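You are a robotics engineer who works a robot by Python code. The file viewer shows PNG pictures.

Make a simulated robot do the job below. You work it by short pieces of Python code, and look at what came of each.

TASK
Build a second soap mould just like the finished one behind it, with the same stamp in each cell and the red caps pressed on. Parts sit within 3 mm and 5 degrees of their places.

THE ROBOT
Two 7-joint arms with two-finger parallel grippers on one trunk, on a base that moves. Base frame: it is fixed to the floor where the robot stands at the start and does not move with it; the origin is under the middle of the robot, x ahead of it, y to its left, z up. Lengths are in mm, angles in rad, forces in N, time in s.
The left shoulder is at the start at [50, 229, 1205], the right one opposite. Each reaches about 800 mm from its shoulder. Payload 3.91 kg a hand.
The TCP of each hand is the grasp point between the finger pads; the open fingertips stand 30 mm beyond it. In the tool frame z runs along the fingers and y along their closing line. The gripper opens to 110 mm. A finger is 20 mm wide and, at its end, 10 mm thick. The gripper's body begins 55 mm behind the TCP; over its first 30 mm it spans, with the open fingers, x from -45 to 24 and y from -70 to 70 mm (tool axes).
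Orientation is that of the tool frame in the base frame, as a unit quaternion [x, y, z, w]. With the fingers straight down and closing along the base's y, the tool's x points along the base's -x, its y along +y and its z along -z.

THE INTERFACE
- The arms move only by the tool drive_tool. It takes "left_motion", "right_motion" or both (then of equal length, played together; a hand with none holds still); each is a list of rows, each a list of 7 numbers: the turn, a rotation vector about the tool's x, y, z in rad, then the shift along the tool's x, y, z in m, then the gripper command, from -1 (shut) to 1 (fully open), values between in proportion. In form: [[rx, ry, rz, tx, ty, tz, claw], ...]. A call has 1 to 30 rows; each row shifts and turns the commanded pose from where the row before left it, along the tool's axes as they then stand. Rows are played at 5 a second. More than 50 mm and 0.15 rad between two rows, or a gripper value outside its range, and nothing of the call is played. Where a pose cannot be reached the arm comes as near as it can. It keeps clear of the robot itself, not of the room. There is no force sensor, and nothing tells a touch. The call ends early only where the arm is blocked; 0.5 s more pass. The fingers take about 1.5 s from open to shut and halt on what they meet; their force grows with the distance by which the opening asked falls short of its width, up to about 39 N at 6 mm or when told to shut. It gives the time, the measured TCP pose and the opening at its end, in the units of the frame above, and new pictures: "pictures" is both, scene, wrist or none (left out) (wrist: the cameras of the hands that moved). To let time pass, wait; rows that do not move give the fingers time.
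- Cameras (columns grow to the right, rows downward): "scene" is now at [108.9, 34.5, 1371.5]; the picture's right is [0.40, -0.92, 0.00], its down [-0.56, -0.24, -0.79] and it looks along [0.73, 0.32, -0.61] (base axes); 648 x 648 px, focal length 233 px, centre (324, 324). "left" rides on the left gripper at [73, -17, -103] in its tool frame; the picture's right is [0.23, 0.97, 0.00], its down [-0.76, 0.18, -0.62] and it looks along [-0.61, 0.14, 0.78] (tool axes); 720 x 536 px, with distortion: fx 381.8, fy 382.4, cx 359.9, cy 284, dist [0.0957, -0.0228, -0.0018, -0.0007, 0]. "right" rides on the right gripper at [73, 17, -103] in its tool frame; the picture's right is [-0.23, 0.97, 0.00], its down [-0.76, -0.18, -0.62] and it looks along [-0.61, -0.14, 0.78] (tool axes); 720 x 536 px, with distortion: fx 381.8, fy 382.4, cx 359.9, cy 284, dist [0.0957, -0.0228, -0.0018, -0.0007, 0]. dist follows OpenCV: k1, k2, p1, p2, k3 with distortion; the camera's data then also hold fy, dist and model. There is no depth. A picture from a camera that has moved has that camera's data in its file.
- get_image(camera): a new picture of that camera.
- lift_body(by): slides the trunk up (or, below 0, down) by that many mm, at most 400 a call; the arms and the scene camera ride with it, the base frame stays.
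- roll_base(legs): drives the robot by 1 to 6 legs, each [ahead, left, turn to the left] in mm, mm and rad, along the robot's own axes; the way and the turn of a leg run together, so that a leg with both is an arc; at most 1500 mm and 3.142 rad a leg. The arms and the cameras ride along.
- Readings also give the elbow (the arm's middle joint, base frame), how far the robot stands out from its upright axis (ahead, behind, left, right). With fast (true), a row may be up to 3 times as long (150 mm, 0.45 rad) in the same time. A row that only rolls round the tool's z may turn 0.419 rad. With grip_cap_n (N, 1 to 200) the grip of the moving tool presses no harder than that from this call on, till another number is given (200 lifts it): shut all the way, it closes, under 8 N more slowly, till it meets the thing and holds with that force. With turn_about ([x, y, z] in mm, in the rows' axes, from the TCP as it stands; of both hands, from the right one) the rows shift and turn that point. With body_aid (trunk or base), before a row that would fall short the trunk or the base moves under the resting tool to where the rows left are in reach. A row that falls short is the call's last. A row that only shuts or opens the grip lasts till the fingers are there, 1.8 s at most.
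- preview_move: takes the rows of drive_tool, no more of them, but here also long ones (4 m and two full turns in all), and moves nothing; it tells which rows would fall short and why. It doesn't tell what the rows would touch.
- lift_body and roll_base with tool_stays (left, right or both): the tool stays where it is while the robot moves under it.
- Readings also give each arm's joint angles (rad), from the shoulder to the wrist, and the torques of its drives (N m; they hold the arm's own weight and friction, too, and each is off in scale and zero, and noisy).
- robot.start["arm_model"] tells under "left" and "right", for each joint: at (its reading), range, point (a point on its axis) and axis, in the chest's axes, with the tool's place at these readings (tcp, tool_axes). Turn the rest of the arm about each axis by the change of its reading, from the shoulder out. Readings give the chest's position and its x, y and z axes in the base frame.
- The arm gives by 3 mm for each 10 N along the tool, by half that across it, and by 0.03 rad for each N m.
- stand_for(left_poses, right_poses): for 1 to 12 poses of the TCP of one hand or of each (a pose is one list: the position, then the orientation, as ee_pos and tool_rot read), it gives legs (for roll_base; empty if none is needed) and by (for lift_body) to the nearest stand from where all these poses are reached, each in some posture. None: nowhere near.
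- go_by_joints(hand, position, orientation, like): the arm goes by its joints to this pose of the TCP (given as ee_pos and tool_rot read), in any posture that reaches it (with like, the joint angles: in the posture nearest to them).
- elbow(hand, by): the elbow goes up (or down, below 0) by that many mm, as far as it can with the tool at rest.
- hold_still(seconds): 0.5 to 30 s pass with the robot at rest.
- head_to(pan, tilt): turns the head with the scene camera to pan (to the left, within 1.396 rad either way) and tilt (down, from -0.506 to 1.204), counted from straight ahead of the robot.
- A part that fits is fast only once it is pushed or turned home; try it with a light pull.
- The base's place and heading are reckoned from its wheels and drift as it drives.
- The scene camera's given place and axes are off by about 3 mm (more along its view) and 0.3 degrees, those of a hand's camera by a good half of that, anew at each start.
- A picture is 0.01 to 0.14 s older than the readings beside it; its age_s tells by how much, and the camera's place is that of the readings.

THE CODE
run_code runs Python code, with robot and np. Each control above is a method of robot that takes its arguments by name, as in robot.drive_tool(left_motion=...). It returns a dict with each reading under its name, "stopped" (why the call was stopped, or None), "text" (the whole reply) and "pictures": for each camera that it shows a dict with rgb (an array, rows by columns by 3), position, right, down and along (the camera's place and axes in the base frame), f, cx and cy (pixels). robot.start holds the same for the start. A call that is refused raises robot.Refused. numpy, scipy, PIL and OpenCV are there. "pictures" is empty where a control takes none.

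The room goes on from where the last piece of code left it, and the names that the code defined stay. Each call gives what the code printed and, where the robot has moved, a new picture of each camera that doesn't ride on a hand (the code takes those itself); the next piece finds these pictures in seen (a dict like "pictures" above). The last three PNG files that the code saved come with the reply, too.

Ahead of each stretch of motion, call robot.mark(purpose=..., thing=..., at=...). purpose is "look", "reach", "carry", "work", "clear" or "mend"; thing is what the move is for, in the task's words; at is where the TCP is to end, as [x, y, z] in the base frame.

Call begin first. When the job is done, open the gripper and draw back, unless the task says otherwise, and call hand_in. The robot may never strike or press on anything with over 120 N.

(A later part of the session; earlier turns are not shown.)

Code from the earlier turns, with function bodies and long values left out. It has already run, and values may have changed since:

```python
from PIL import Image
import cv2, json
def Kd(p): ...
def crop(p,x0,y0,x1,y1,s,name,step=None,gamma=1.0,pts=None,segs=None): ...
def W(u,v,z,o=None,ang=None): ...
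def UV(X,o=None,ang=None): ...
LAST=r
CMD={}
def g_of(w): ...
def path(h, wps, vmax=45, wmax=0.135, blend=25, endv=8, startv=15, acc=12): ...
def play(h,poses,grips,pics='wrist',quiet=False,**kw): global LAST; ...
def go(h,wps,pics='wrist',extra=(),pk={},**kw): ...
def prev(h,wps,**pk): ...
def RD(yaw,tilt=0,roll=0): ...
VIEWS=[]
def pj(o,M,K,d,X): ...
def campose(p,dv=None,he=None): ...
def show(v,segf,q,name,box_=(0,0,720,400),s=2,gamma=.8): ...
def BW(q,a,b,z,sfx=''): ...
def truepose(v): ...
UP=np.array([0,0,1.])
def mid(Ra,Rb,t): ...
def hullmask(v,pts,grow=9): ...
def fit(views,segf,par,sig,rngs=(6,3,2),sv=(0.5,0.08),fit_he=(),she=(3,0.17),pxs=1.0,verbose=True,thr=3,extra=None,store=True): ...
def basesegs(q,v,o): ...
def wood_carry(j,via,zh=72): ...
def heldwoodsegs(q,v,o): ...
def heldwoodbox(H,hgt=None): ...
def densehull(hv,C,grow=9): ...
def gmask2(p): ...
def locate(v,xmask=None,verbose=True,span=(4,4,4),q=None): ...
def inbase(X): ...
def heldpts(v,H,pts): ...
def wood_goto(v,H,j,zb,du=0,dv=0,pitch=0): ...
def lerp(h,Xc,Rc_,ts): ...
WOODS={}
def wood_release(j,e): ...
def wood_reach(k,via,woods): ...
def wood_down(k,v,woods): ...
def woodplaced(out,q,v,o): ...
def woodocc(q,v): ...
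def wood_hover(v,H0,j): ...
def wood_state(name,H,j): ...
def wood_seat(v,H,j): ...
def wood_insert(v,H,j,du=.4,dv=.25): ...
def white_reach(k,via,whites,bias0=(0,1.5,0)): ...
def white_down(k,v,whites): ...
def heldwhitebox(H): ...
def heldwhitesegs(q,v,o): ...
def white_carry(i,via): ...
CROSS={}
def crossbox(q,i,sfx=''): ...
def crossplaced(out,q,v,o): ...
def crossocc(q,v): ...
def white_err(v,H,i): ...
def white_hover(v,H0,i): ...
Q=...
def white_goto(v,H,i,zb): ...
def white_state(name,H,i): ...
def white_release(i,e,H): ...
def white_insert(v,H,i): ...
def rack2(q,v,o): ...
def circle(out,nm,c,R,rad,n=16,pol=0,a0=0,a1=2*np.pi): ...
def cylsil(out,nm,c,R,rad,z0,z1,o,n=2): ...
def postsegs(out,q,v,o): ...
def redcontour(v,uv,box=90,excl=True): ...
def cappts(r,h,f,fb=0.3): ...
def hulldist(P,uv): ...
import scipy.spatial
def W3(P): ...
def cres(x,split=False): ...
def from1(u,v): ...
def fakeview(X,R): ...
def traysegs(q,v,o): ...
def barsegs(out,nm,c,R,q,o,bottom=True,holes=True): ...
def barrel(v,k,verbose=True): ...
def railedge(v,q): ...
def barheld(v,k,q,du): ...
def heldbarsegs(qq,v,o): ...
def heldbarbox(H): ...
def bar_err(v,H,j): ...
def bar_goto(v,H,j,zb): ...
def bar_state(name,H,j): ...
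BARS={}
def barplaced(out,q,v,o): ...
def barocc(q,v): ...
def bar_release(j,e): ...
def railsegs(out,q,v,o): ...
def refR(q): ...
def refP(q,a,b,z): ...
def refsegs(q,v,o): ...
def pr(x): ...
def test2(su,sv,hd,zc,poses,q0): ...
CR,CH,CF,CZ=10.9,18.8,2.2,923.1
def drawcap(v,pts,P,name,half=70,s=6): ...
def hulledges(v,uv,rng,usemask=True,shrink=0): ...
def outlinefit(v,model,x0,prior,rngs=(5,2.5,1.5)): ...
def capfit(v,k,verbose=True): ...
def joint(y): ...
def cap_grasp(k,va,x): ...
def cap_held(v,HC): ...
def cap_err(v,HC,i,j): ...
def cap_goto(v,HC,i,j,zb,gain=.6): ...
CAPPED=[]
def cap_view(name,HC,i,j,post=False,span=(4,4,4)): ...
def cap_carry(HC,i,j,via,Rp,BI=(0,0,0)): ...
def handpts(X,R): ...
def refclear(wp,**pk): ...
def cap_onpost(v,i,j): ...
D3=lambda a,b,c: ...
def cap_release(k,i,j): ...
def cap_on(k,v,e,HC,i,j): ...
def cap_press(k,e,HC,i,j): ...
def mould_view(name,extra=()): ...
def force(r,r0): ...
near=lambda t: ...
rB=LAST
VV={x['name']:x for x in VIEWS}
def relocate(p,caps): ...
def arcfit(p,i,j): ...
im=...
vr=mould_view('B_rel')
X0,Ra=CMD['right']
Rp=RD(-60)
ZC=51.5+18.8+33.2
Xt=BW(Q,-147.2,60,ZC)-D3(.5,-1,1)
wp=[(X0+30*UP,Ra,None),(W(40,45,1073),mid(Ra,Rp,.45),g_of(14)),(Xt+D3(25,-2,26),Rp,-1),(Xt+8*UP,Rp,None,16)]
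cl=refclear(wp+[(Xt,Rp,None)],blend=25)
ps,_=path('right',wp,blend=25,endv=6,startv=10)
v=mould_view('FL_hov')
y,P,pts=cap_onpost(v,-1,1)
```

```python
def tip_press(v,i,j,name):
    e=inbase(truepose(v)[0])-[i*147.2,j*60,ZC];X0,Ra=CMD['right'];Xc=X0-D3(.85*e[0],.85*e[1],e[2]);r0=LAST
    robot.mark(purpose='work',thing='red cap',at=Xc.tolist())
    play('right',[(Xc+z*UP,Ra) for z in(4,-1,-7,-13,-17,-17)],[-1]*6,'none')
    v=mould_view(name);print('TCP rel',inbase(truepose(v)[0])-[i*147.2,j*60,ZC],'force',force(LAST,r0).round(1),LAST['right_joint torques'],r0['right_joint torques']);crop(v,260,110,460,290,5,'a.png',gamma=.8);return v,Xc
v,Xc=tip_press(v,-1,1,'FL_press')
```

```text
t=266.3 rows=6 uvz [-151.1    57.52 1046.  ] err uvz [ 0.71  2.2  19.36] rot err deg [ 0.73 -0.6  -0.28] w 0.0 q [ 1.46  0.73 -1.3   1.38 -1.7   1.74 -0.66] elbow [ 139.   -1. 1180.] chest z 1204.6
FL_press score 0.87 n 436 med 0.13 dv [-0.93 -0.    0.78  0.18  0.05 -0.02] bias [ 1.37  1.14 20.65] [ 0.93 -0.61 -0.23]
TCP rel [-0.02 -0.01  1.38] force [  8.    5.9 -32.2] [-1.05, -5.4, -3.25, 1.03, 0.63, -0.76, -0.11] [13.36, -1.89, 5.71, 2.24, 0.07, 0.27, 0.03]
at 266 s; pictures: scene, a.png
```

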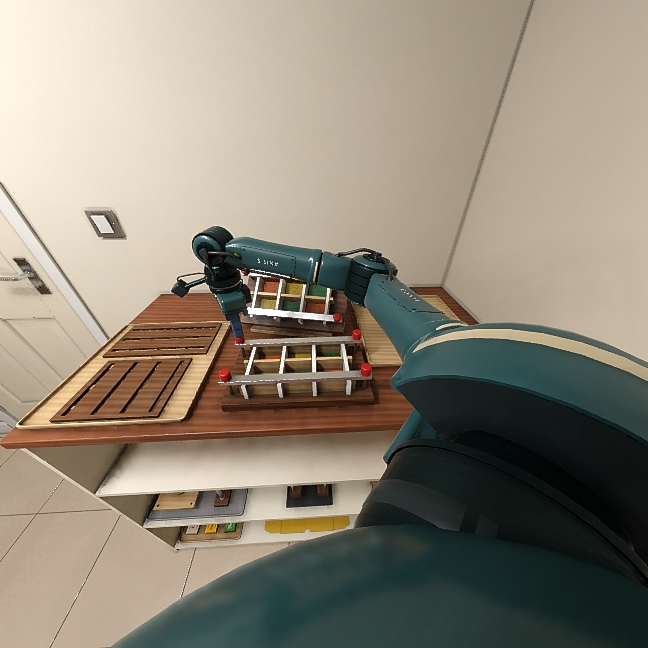

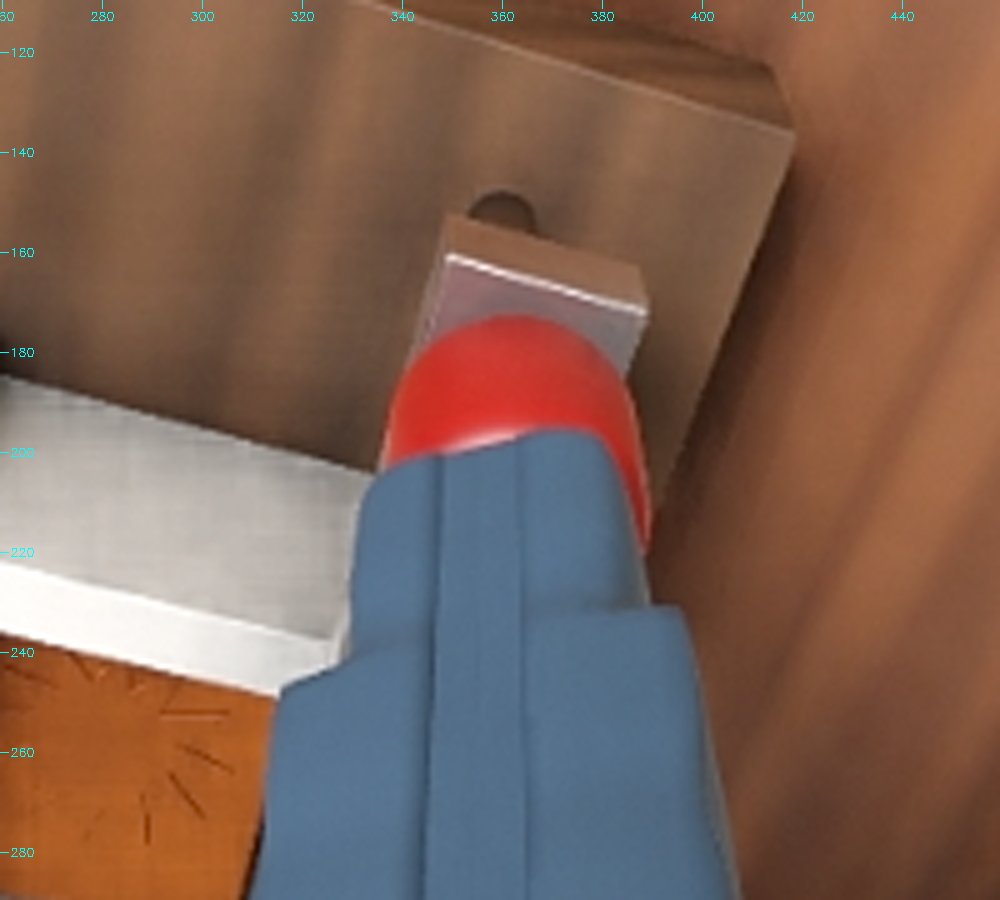

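```python
arcfit(VIEWS[-2],-1,1);arcfit(v,-1,1)
X0,Ra=CMD['right'];Xt=BW(Q,-147.2,-60,ZC+1.3)-D3(.5,-.5,1.5)
wp=[(Xc+22*UP,Ra,None),(Xt+D3(0,22,24),Ra,None),(Xt+8*UP,Ra,None,16)]
robot.mark(purpose='reach',thing='red cap',at=Xt.tolist())
go('right',wp,pics='none',pk=dict(blend=14,endv=6,startv=10))
ZC+=1.3
v=mould_view('NL_hov');print('TCP rel cap top contact',inbase(truepose(v)[0])-[-147.2,-60,ZC]);arcfit(v,-1,-1);y,P,pts=cap_onpost(v,-1,1);drawcap(v,pts,P,'a.png');show(v,basesegs,Q,'b.png')
```

```text
FL_hov on axis [-0.25  0.82 52.9 ] free [-1.2   0.8  55.38] 0.08 lower arc only z [52.89] dv [-0.98 -0.69  1.27  0.02  0.1  -0.05]
FL_press on axis [-0.33  0.86 52.92] free [-1.3   0.81 55.34] 0.10 lower arc only z [52.68] dv [-0.93 -0.    0.78  0.18  0.05 -0.02]
t=268.1 rows=7 uvz [-149.68  -60.69 1053.6 ] err uvz [ 0.52  2.33 -0.1 ] rot err deg [ 0.21 -0.35 -0.03] w 0.0 q [ 1.45  0.73 -1.28  1.78 -1.62  1.79 -0.25] elbow [ 137.   -6. 1178.] chest z 1203.2
NL_hov score 0.68 n 217 med 0.23 dv [-2.24 -0.2   0.08  0.22  0.04  0.09] bias [ 1.09 -0.44  0.55] [ 0.44 -0.29  0.04]
TCP rel cap top contact [0.59 0.06 7.05]
NL_hov on axis [-0.06 -0.08 52.25] free [-0.87 -0.4  54.59] 0.12 lower arc only z [52.05] dv [-2.24 -0.2   0.08  0.22  0.04  0.09]
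cap (-1, 1) offset, bottom [ 0.05 -0.14 52.16] n 97 med 0.32
at 268 s; pictures: scene, a.png, b.png
```

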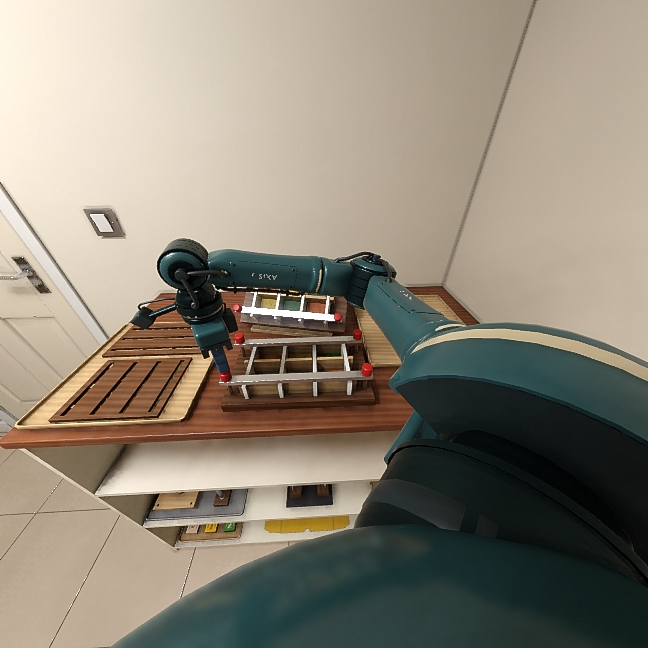

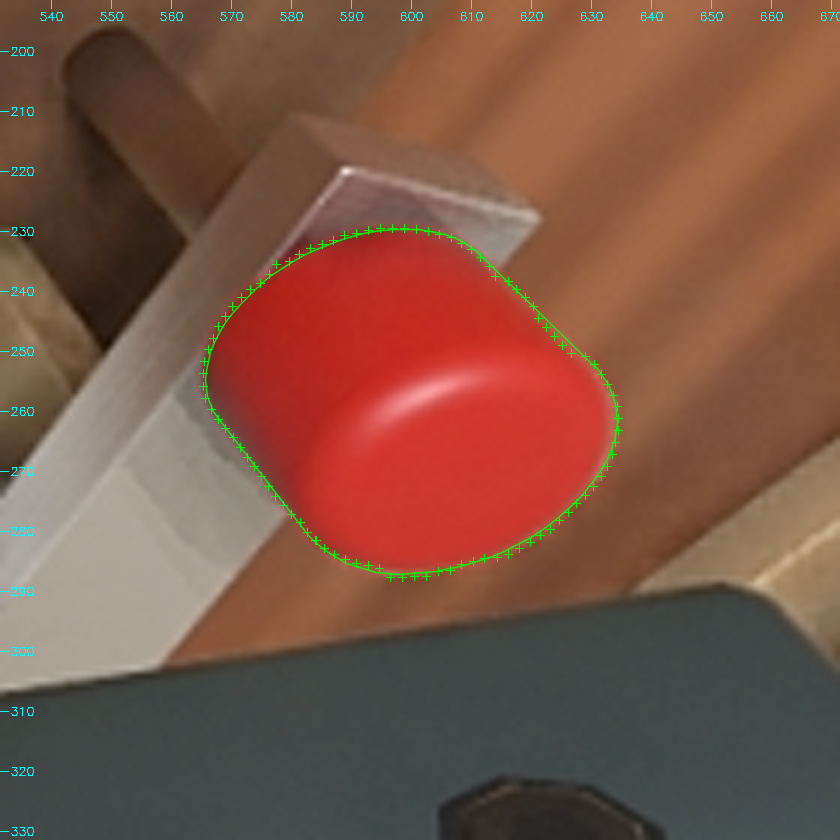

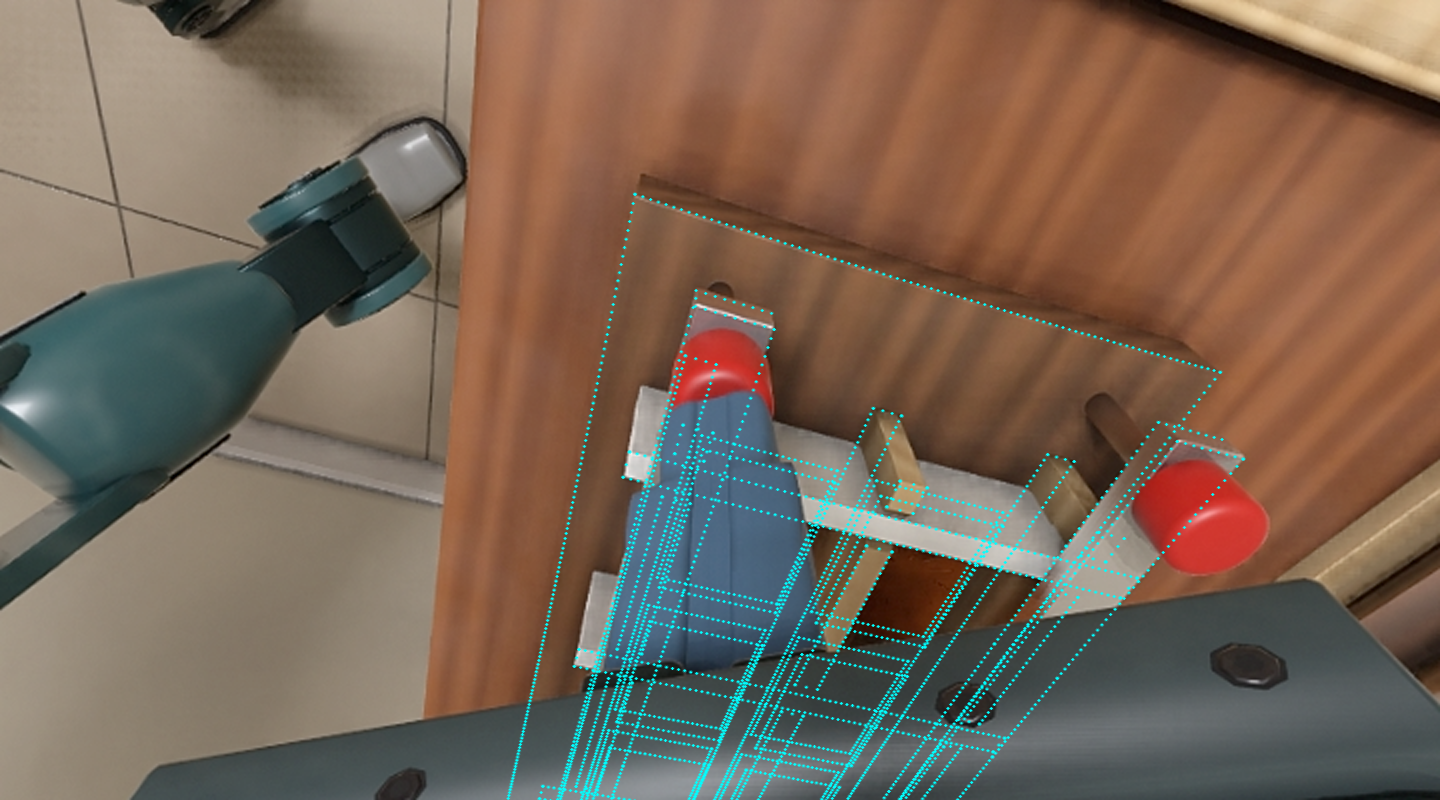

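```python
v,Xc=tip_press(v,-1,-1,'NL_press');arcfit(v,-1,-1);y,P,pts=cap_onpost(v,-1,1)
```

```text
t=269.4 rows=6 uvz [-152.29  -62.4  1046.3 ] err uvz [-1.58  0.66 16.65] rot err deg [ 0.88 -0.55 -0.18] w 0.0 q [ 1.43  0.73 -1.28  1.78 -1.65  1.77 -0.26] elbow [ 139.   -5. 1175.] chest z 1203.7
NL_press score 0.68 n 203 med 0.22 dv [-1.51 -0.52 -0.19  0.18  0.    0.1 ] bias [ 0.15 -0.91 17.16] [ 1.05 -0.52 -0.02]
TCP rel [-0.85 -0.45 -0.39] force [ -0.4   1.3 -29. ] [0.17, -2.55, -3.44, 0.61, 0.46, -0.01, -0.08] [11.96, -2.11, 5.89, 1.05, 0.16, 0.25, 0.0]
NL_press on axis [ 0.03 -0.17 52.05] free [-0.77 -0.45 54.2 ] 0.09 lower arc only z [52.01] dv [-1.51 -0.52 -0.19  0.18  0.    0.1 ]
cap (-1, 1) offset, bottom [ 0.08 -0.1  51.76] n 70 med 0.19
at 270 s; pictures: scene, a.png
```

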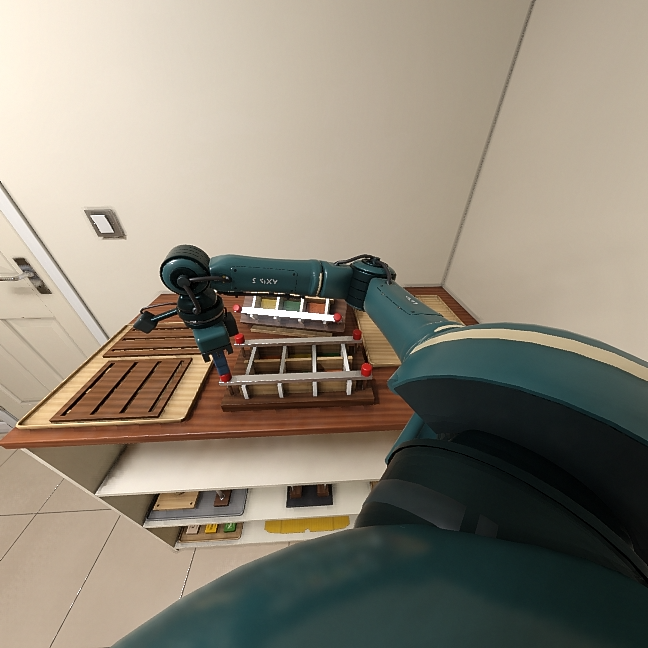

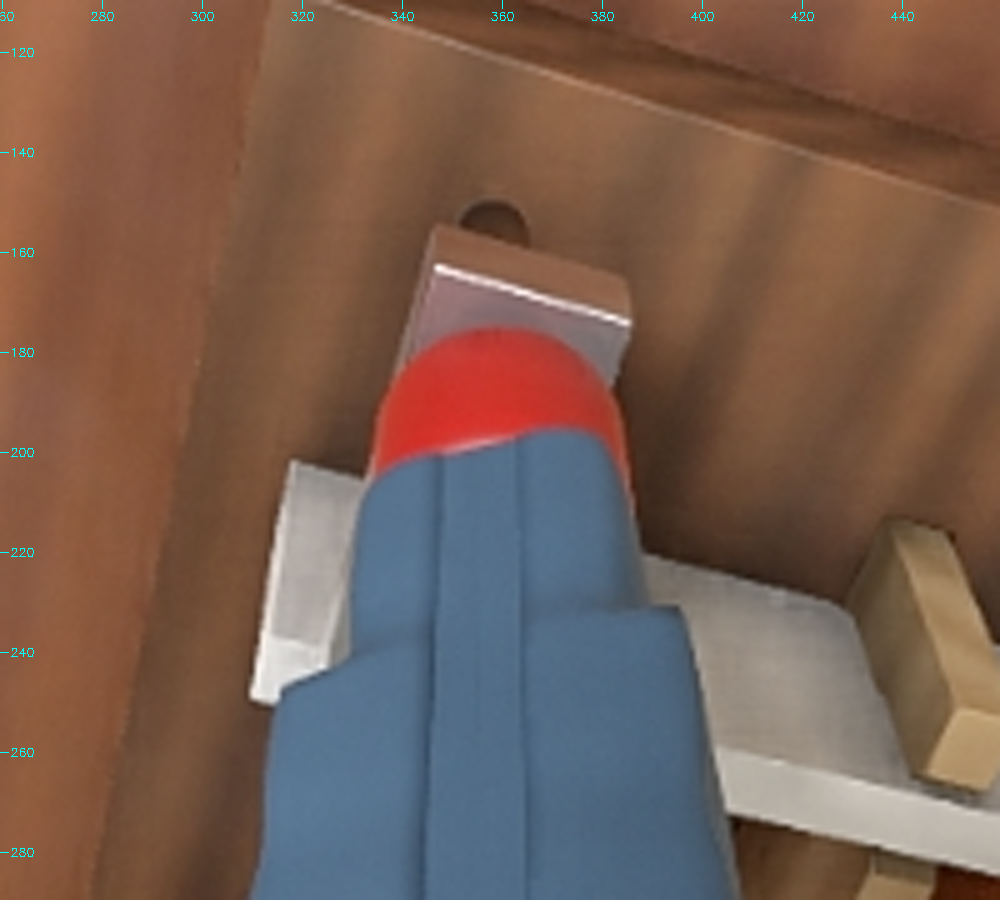

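```python
X0,Ra=CMD['right'];Rf=RD(-12);Xf=W(-20,-88,1138)
wp=[(Xc+40*UP,Ra,None),(Xf,Rf,1.0)]
prev('right',wp,blend=25)
robot.mark(purpose='clear',thing='red cap',at=Xf.tolist())
go('right',wp,pics='none',pk=dict(blend=20,endv=10,startv=10))
v=mould_view('final');crop(v,0,0,720,400,2,'a.png',step=100,gamma=.85);show(v,basesegs,Q,'b.png');print(LAST['right_width'])
```

```text
10 every row is in reach
t=272.0 rows=10 uvz [ -19.75  -85.35 1137.  ] err uvz [ 0.25  2.65 -1.  ] rot err deg [ 0.22 -0.23  0.04] w 109.8 q [ 1.66  1.09 -1.21  2.15 -1.29  1.91 -1.01] elbow [ 254.  -10. 1224.] chest z 1202.6
final score 0.83 n 840 med 0.21 dv [-2.37 -2.09 -0.33  0.16  0.1   0.19] bias [ 1.65  0.14 -0.53] [ 0.34 -0.12  0.17]
109.8
at 272 s; pictures: scene, a.png, b.png
```

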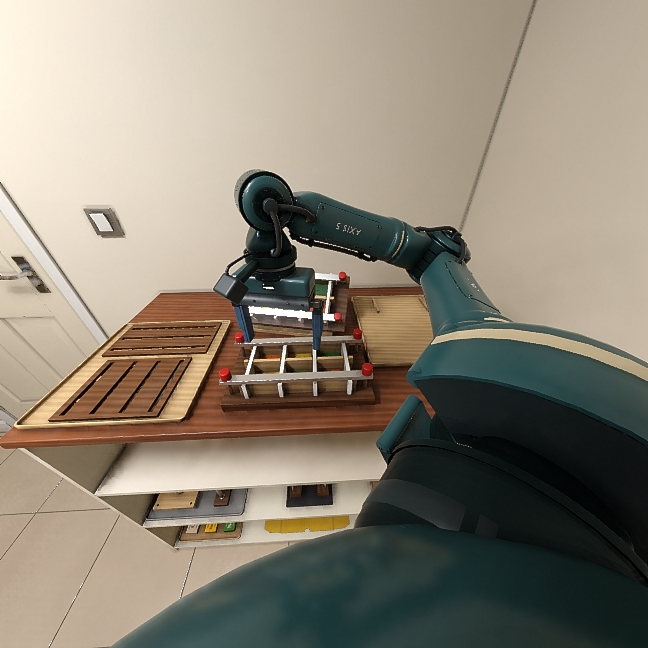

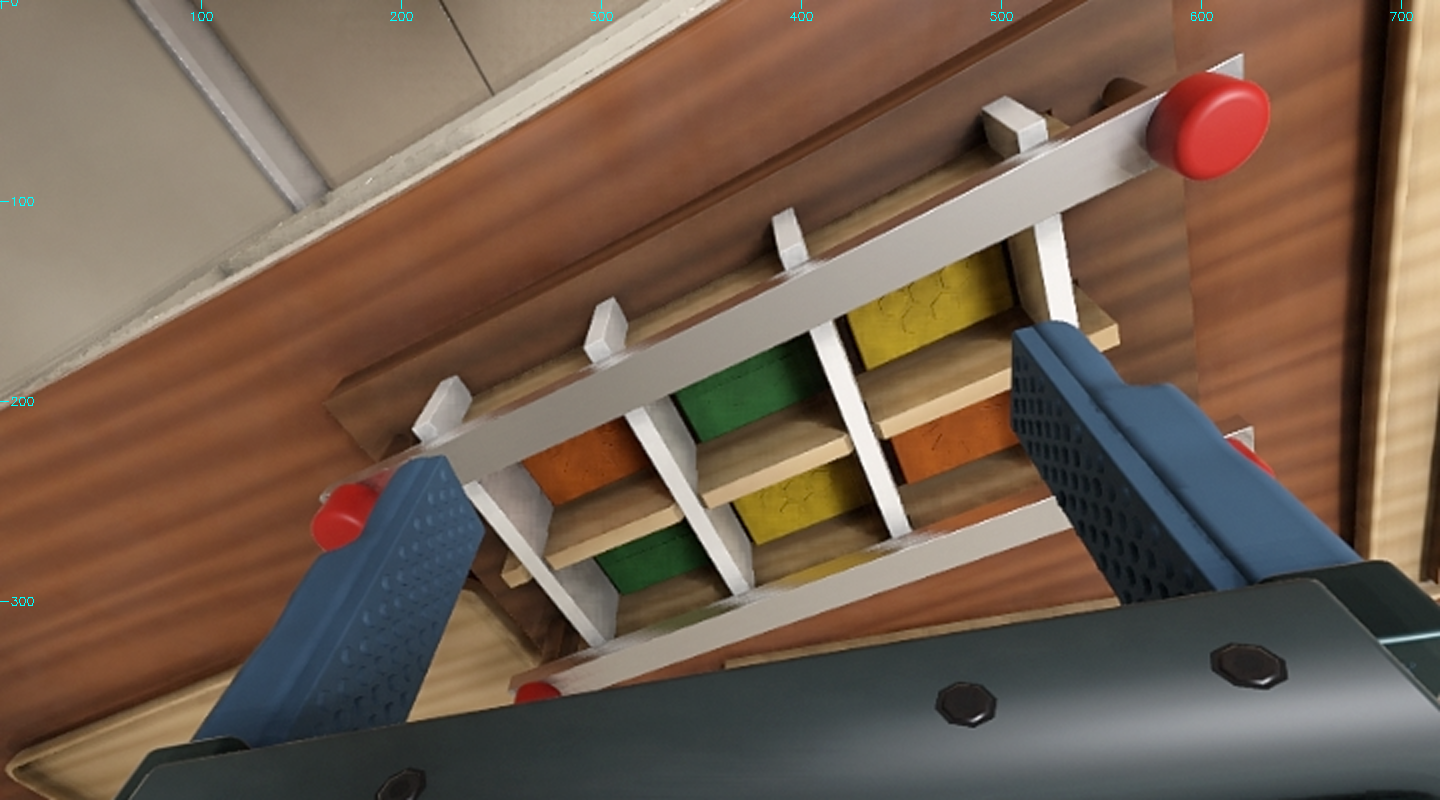

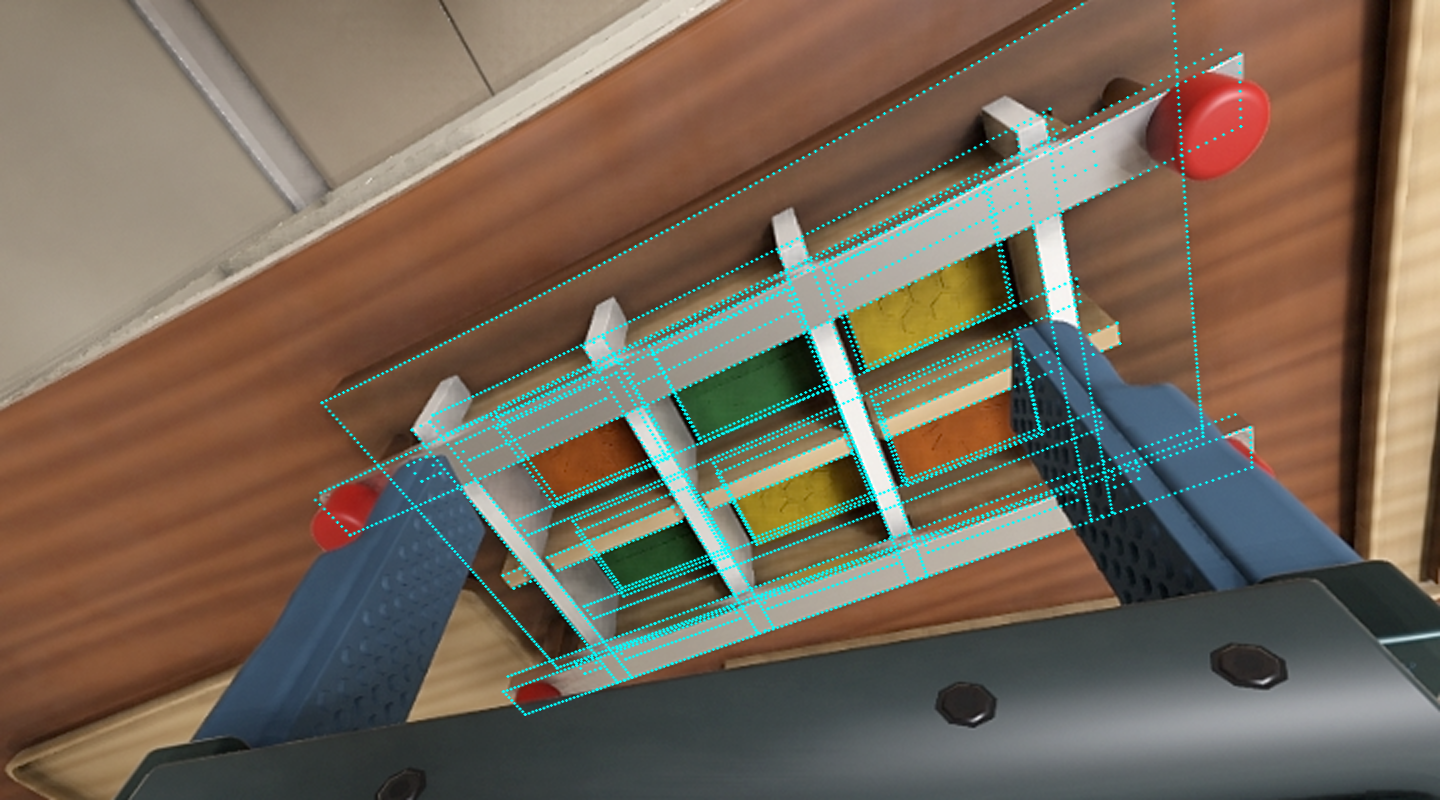

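```python
p=dict(v);p['dv']=v['dv'].copy();sig={'hR':1,'hc':1,'hw':1,'Pz':1}
for i in(-3,-1,1,3): sig.update({'C%du'%i:1,'C%dv'%i:1,'C%da'%i:.5})
for j in(-1,1): sig.update({'R%du'%j:1,'R%dv'%j:1,'R%da'%j:.3})
sig.update(W0u=1,W0v=1)
for i in(-1,0,1):
    for j in(-1,1): sig.update({'P%d%du'%(i,j):1,'P%d%dv'%(i,j):1})
q=fit([p],basesegs,Q,sig,rngs=(2.5,1.5))
for ij in((-1,-1),(1,-1)): cap_onpost(v,*ij)
sc=robot.get_image(camera='scene')['pictures']['scene'];crop(sc,200,255,440,425,6,'a.png',step=50)
```

```text
hR=49.25±0.63 hc=40.23±0.75 hw=40.45±0.71 Pz=7.45±0.93 C-3u=-0.54±0.37 C-3v=0.68±0.39 C-3a=-0.13±0.43 C-1u=0.10±0.27 C-1v=0.37±0.41 C-1a=-0.28±0.23 C1u=-0.37±0.35 C1v=-0.05±0.51 C1a=-0.00±0.23 C3u=-0.23±0.49 C3v=0.53±0.66 C3a=0.03±0.29 R-1u=0.50±1.00 R-1v=0.03±0.26 R-1a=0.12±0.06 R1u=0.50±1.00 R1v=0.21±0.51 R1a=0.10±0.11 W0u=-0.25±0.47 W0v=0.42±0.43 P-1-1u=-1.04±0.30 P-1-1v=-0.56±1.00 P-11u=-0.61±0.42 P-11v=-0.68±1.00 P0-1u=-0.16±1.00 P0-1v=-0.03±1.00 P01u=0.10±1.00 P01v=-0.02±1.00 P1-1u=0.43±1.00 P1-1v=0.52±1.00 P11u=-0.78±1.00 P11v=0.83±1.00
   final 840 med 0.12 dv [-2.19 -1.32 -0.37  0.02  0.14  0.2 ]
cap (-1, -1) offset, bottom [ 0.13  0.07 51.41] n 91 med 0.21
cap (1, -1) offset, bottom [ 0.01 -0.04 51.79] n 21 med 0.27
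at 272 s; pictures: a.png
```

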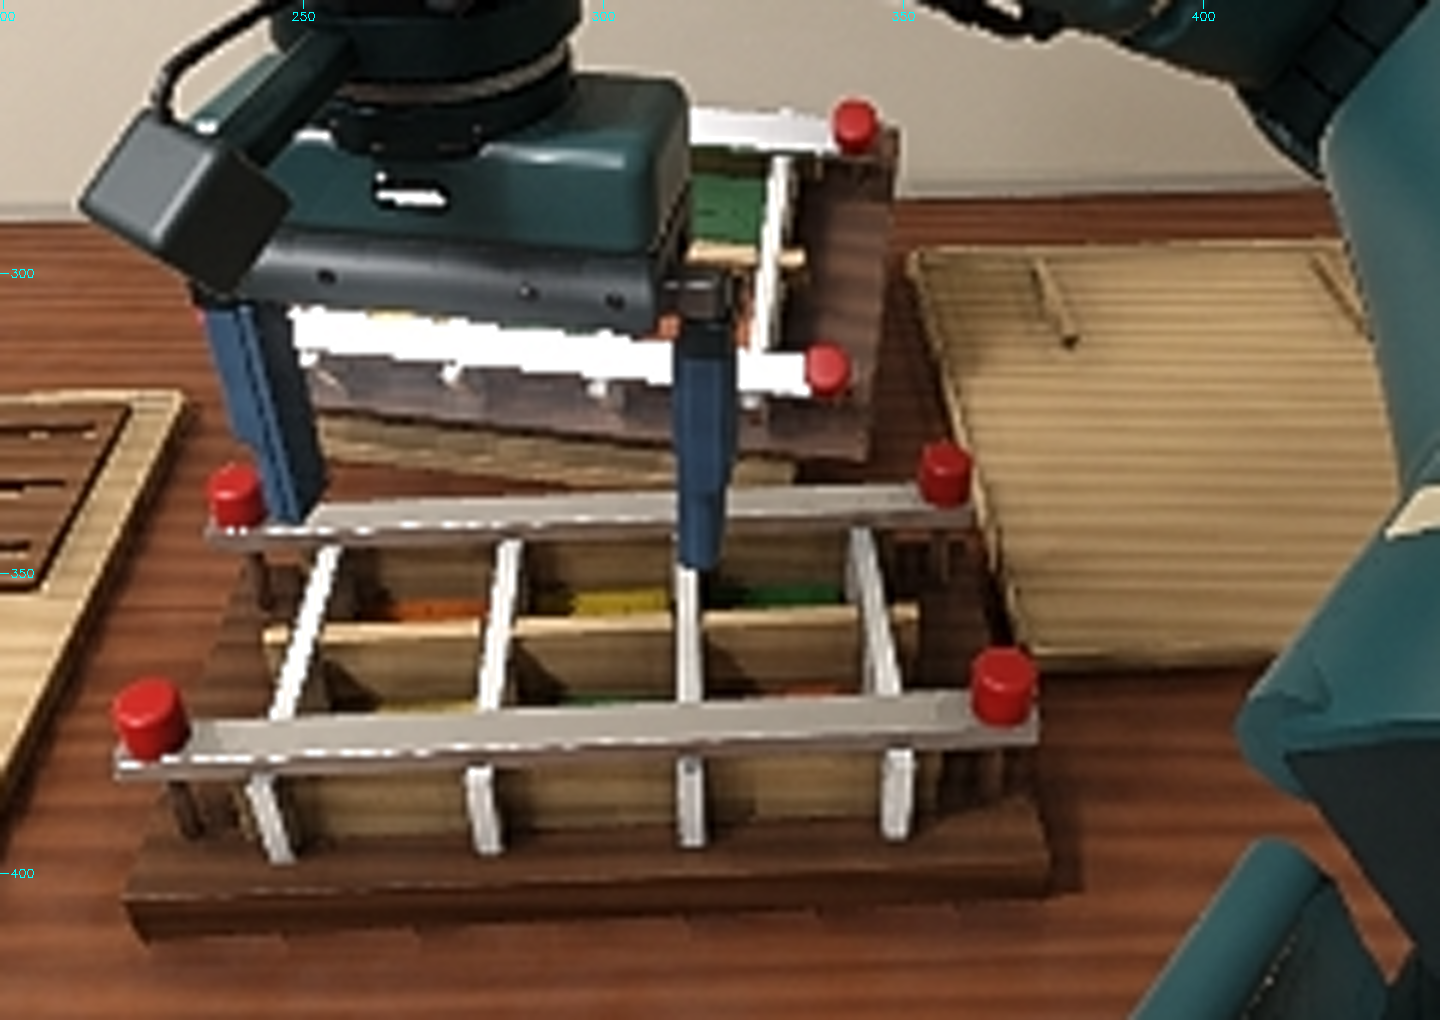

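Request:
hand_in()

```text
Handed in.
```

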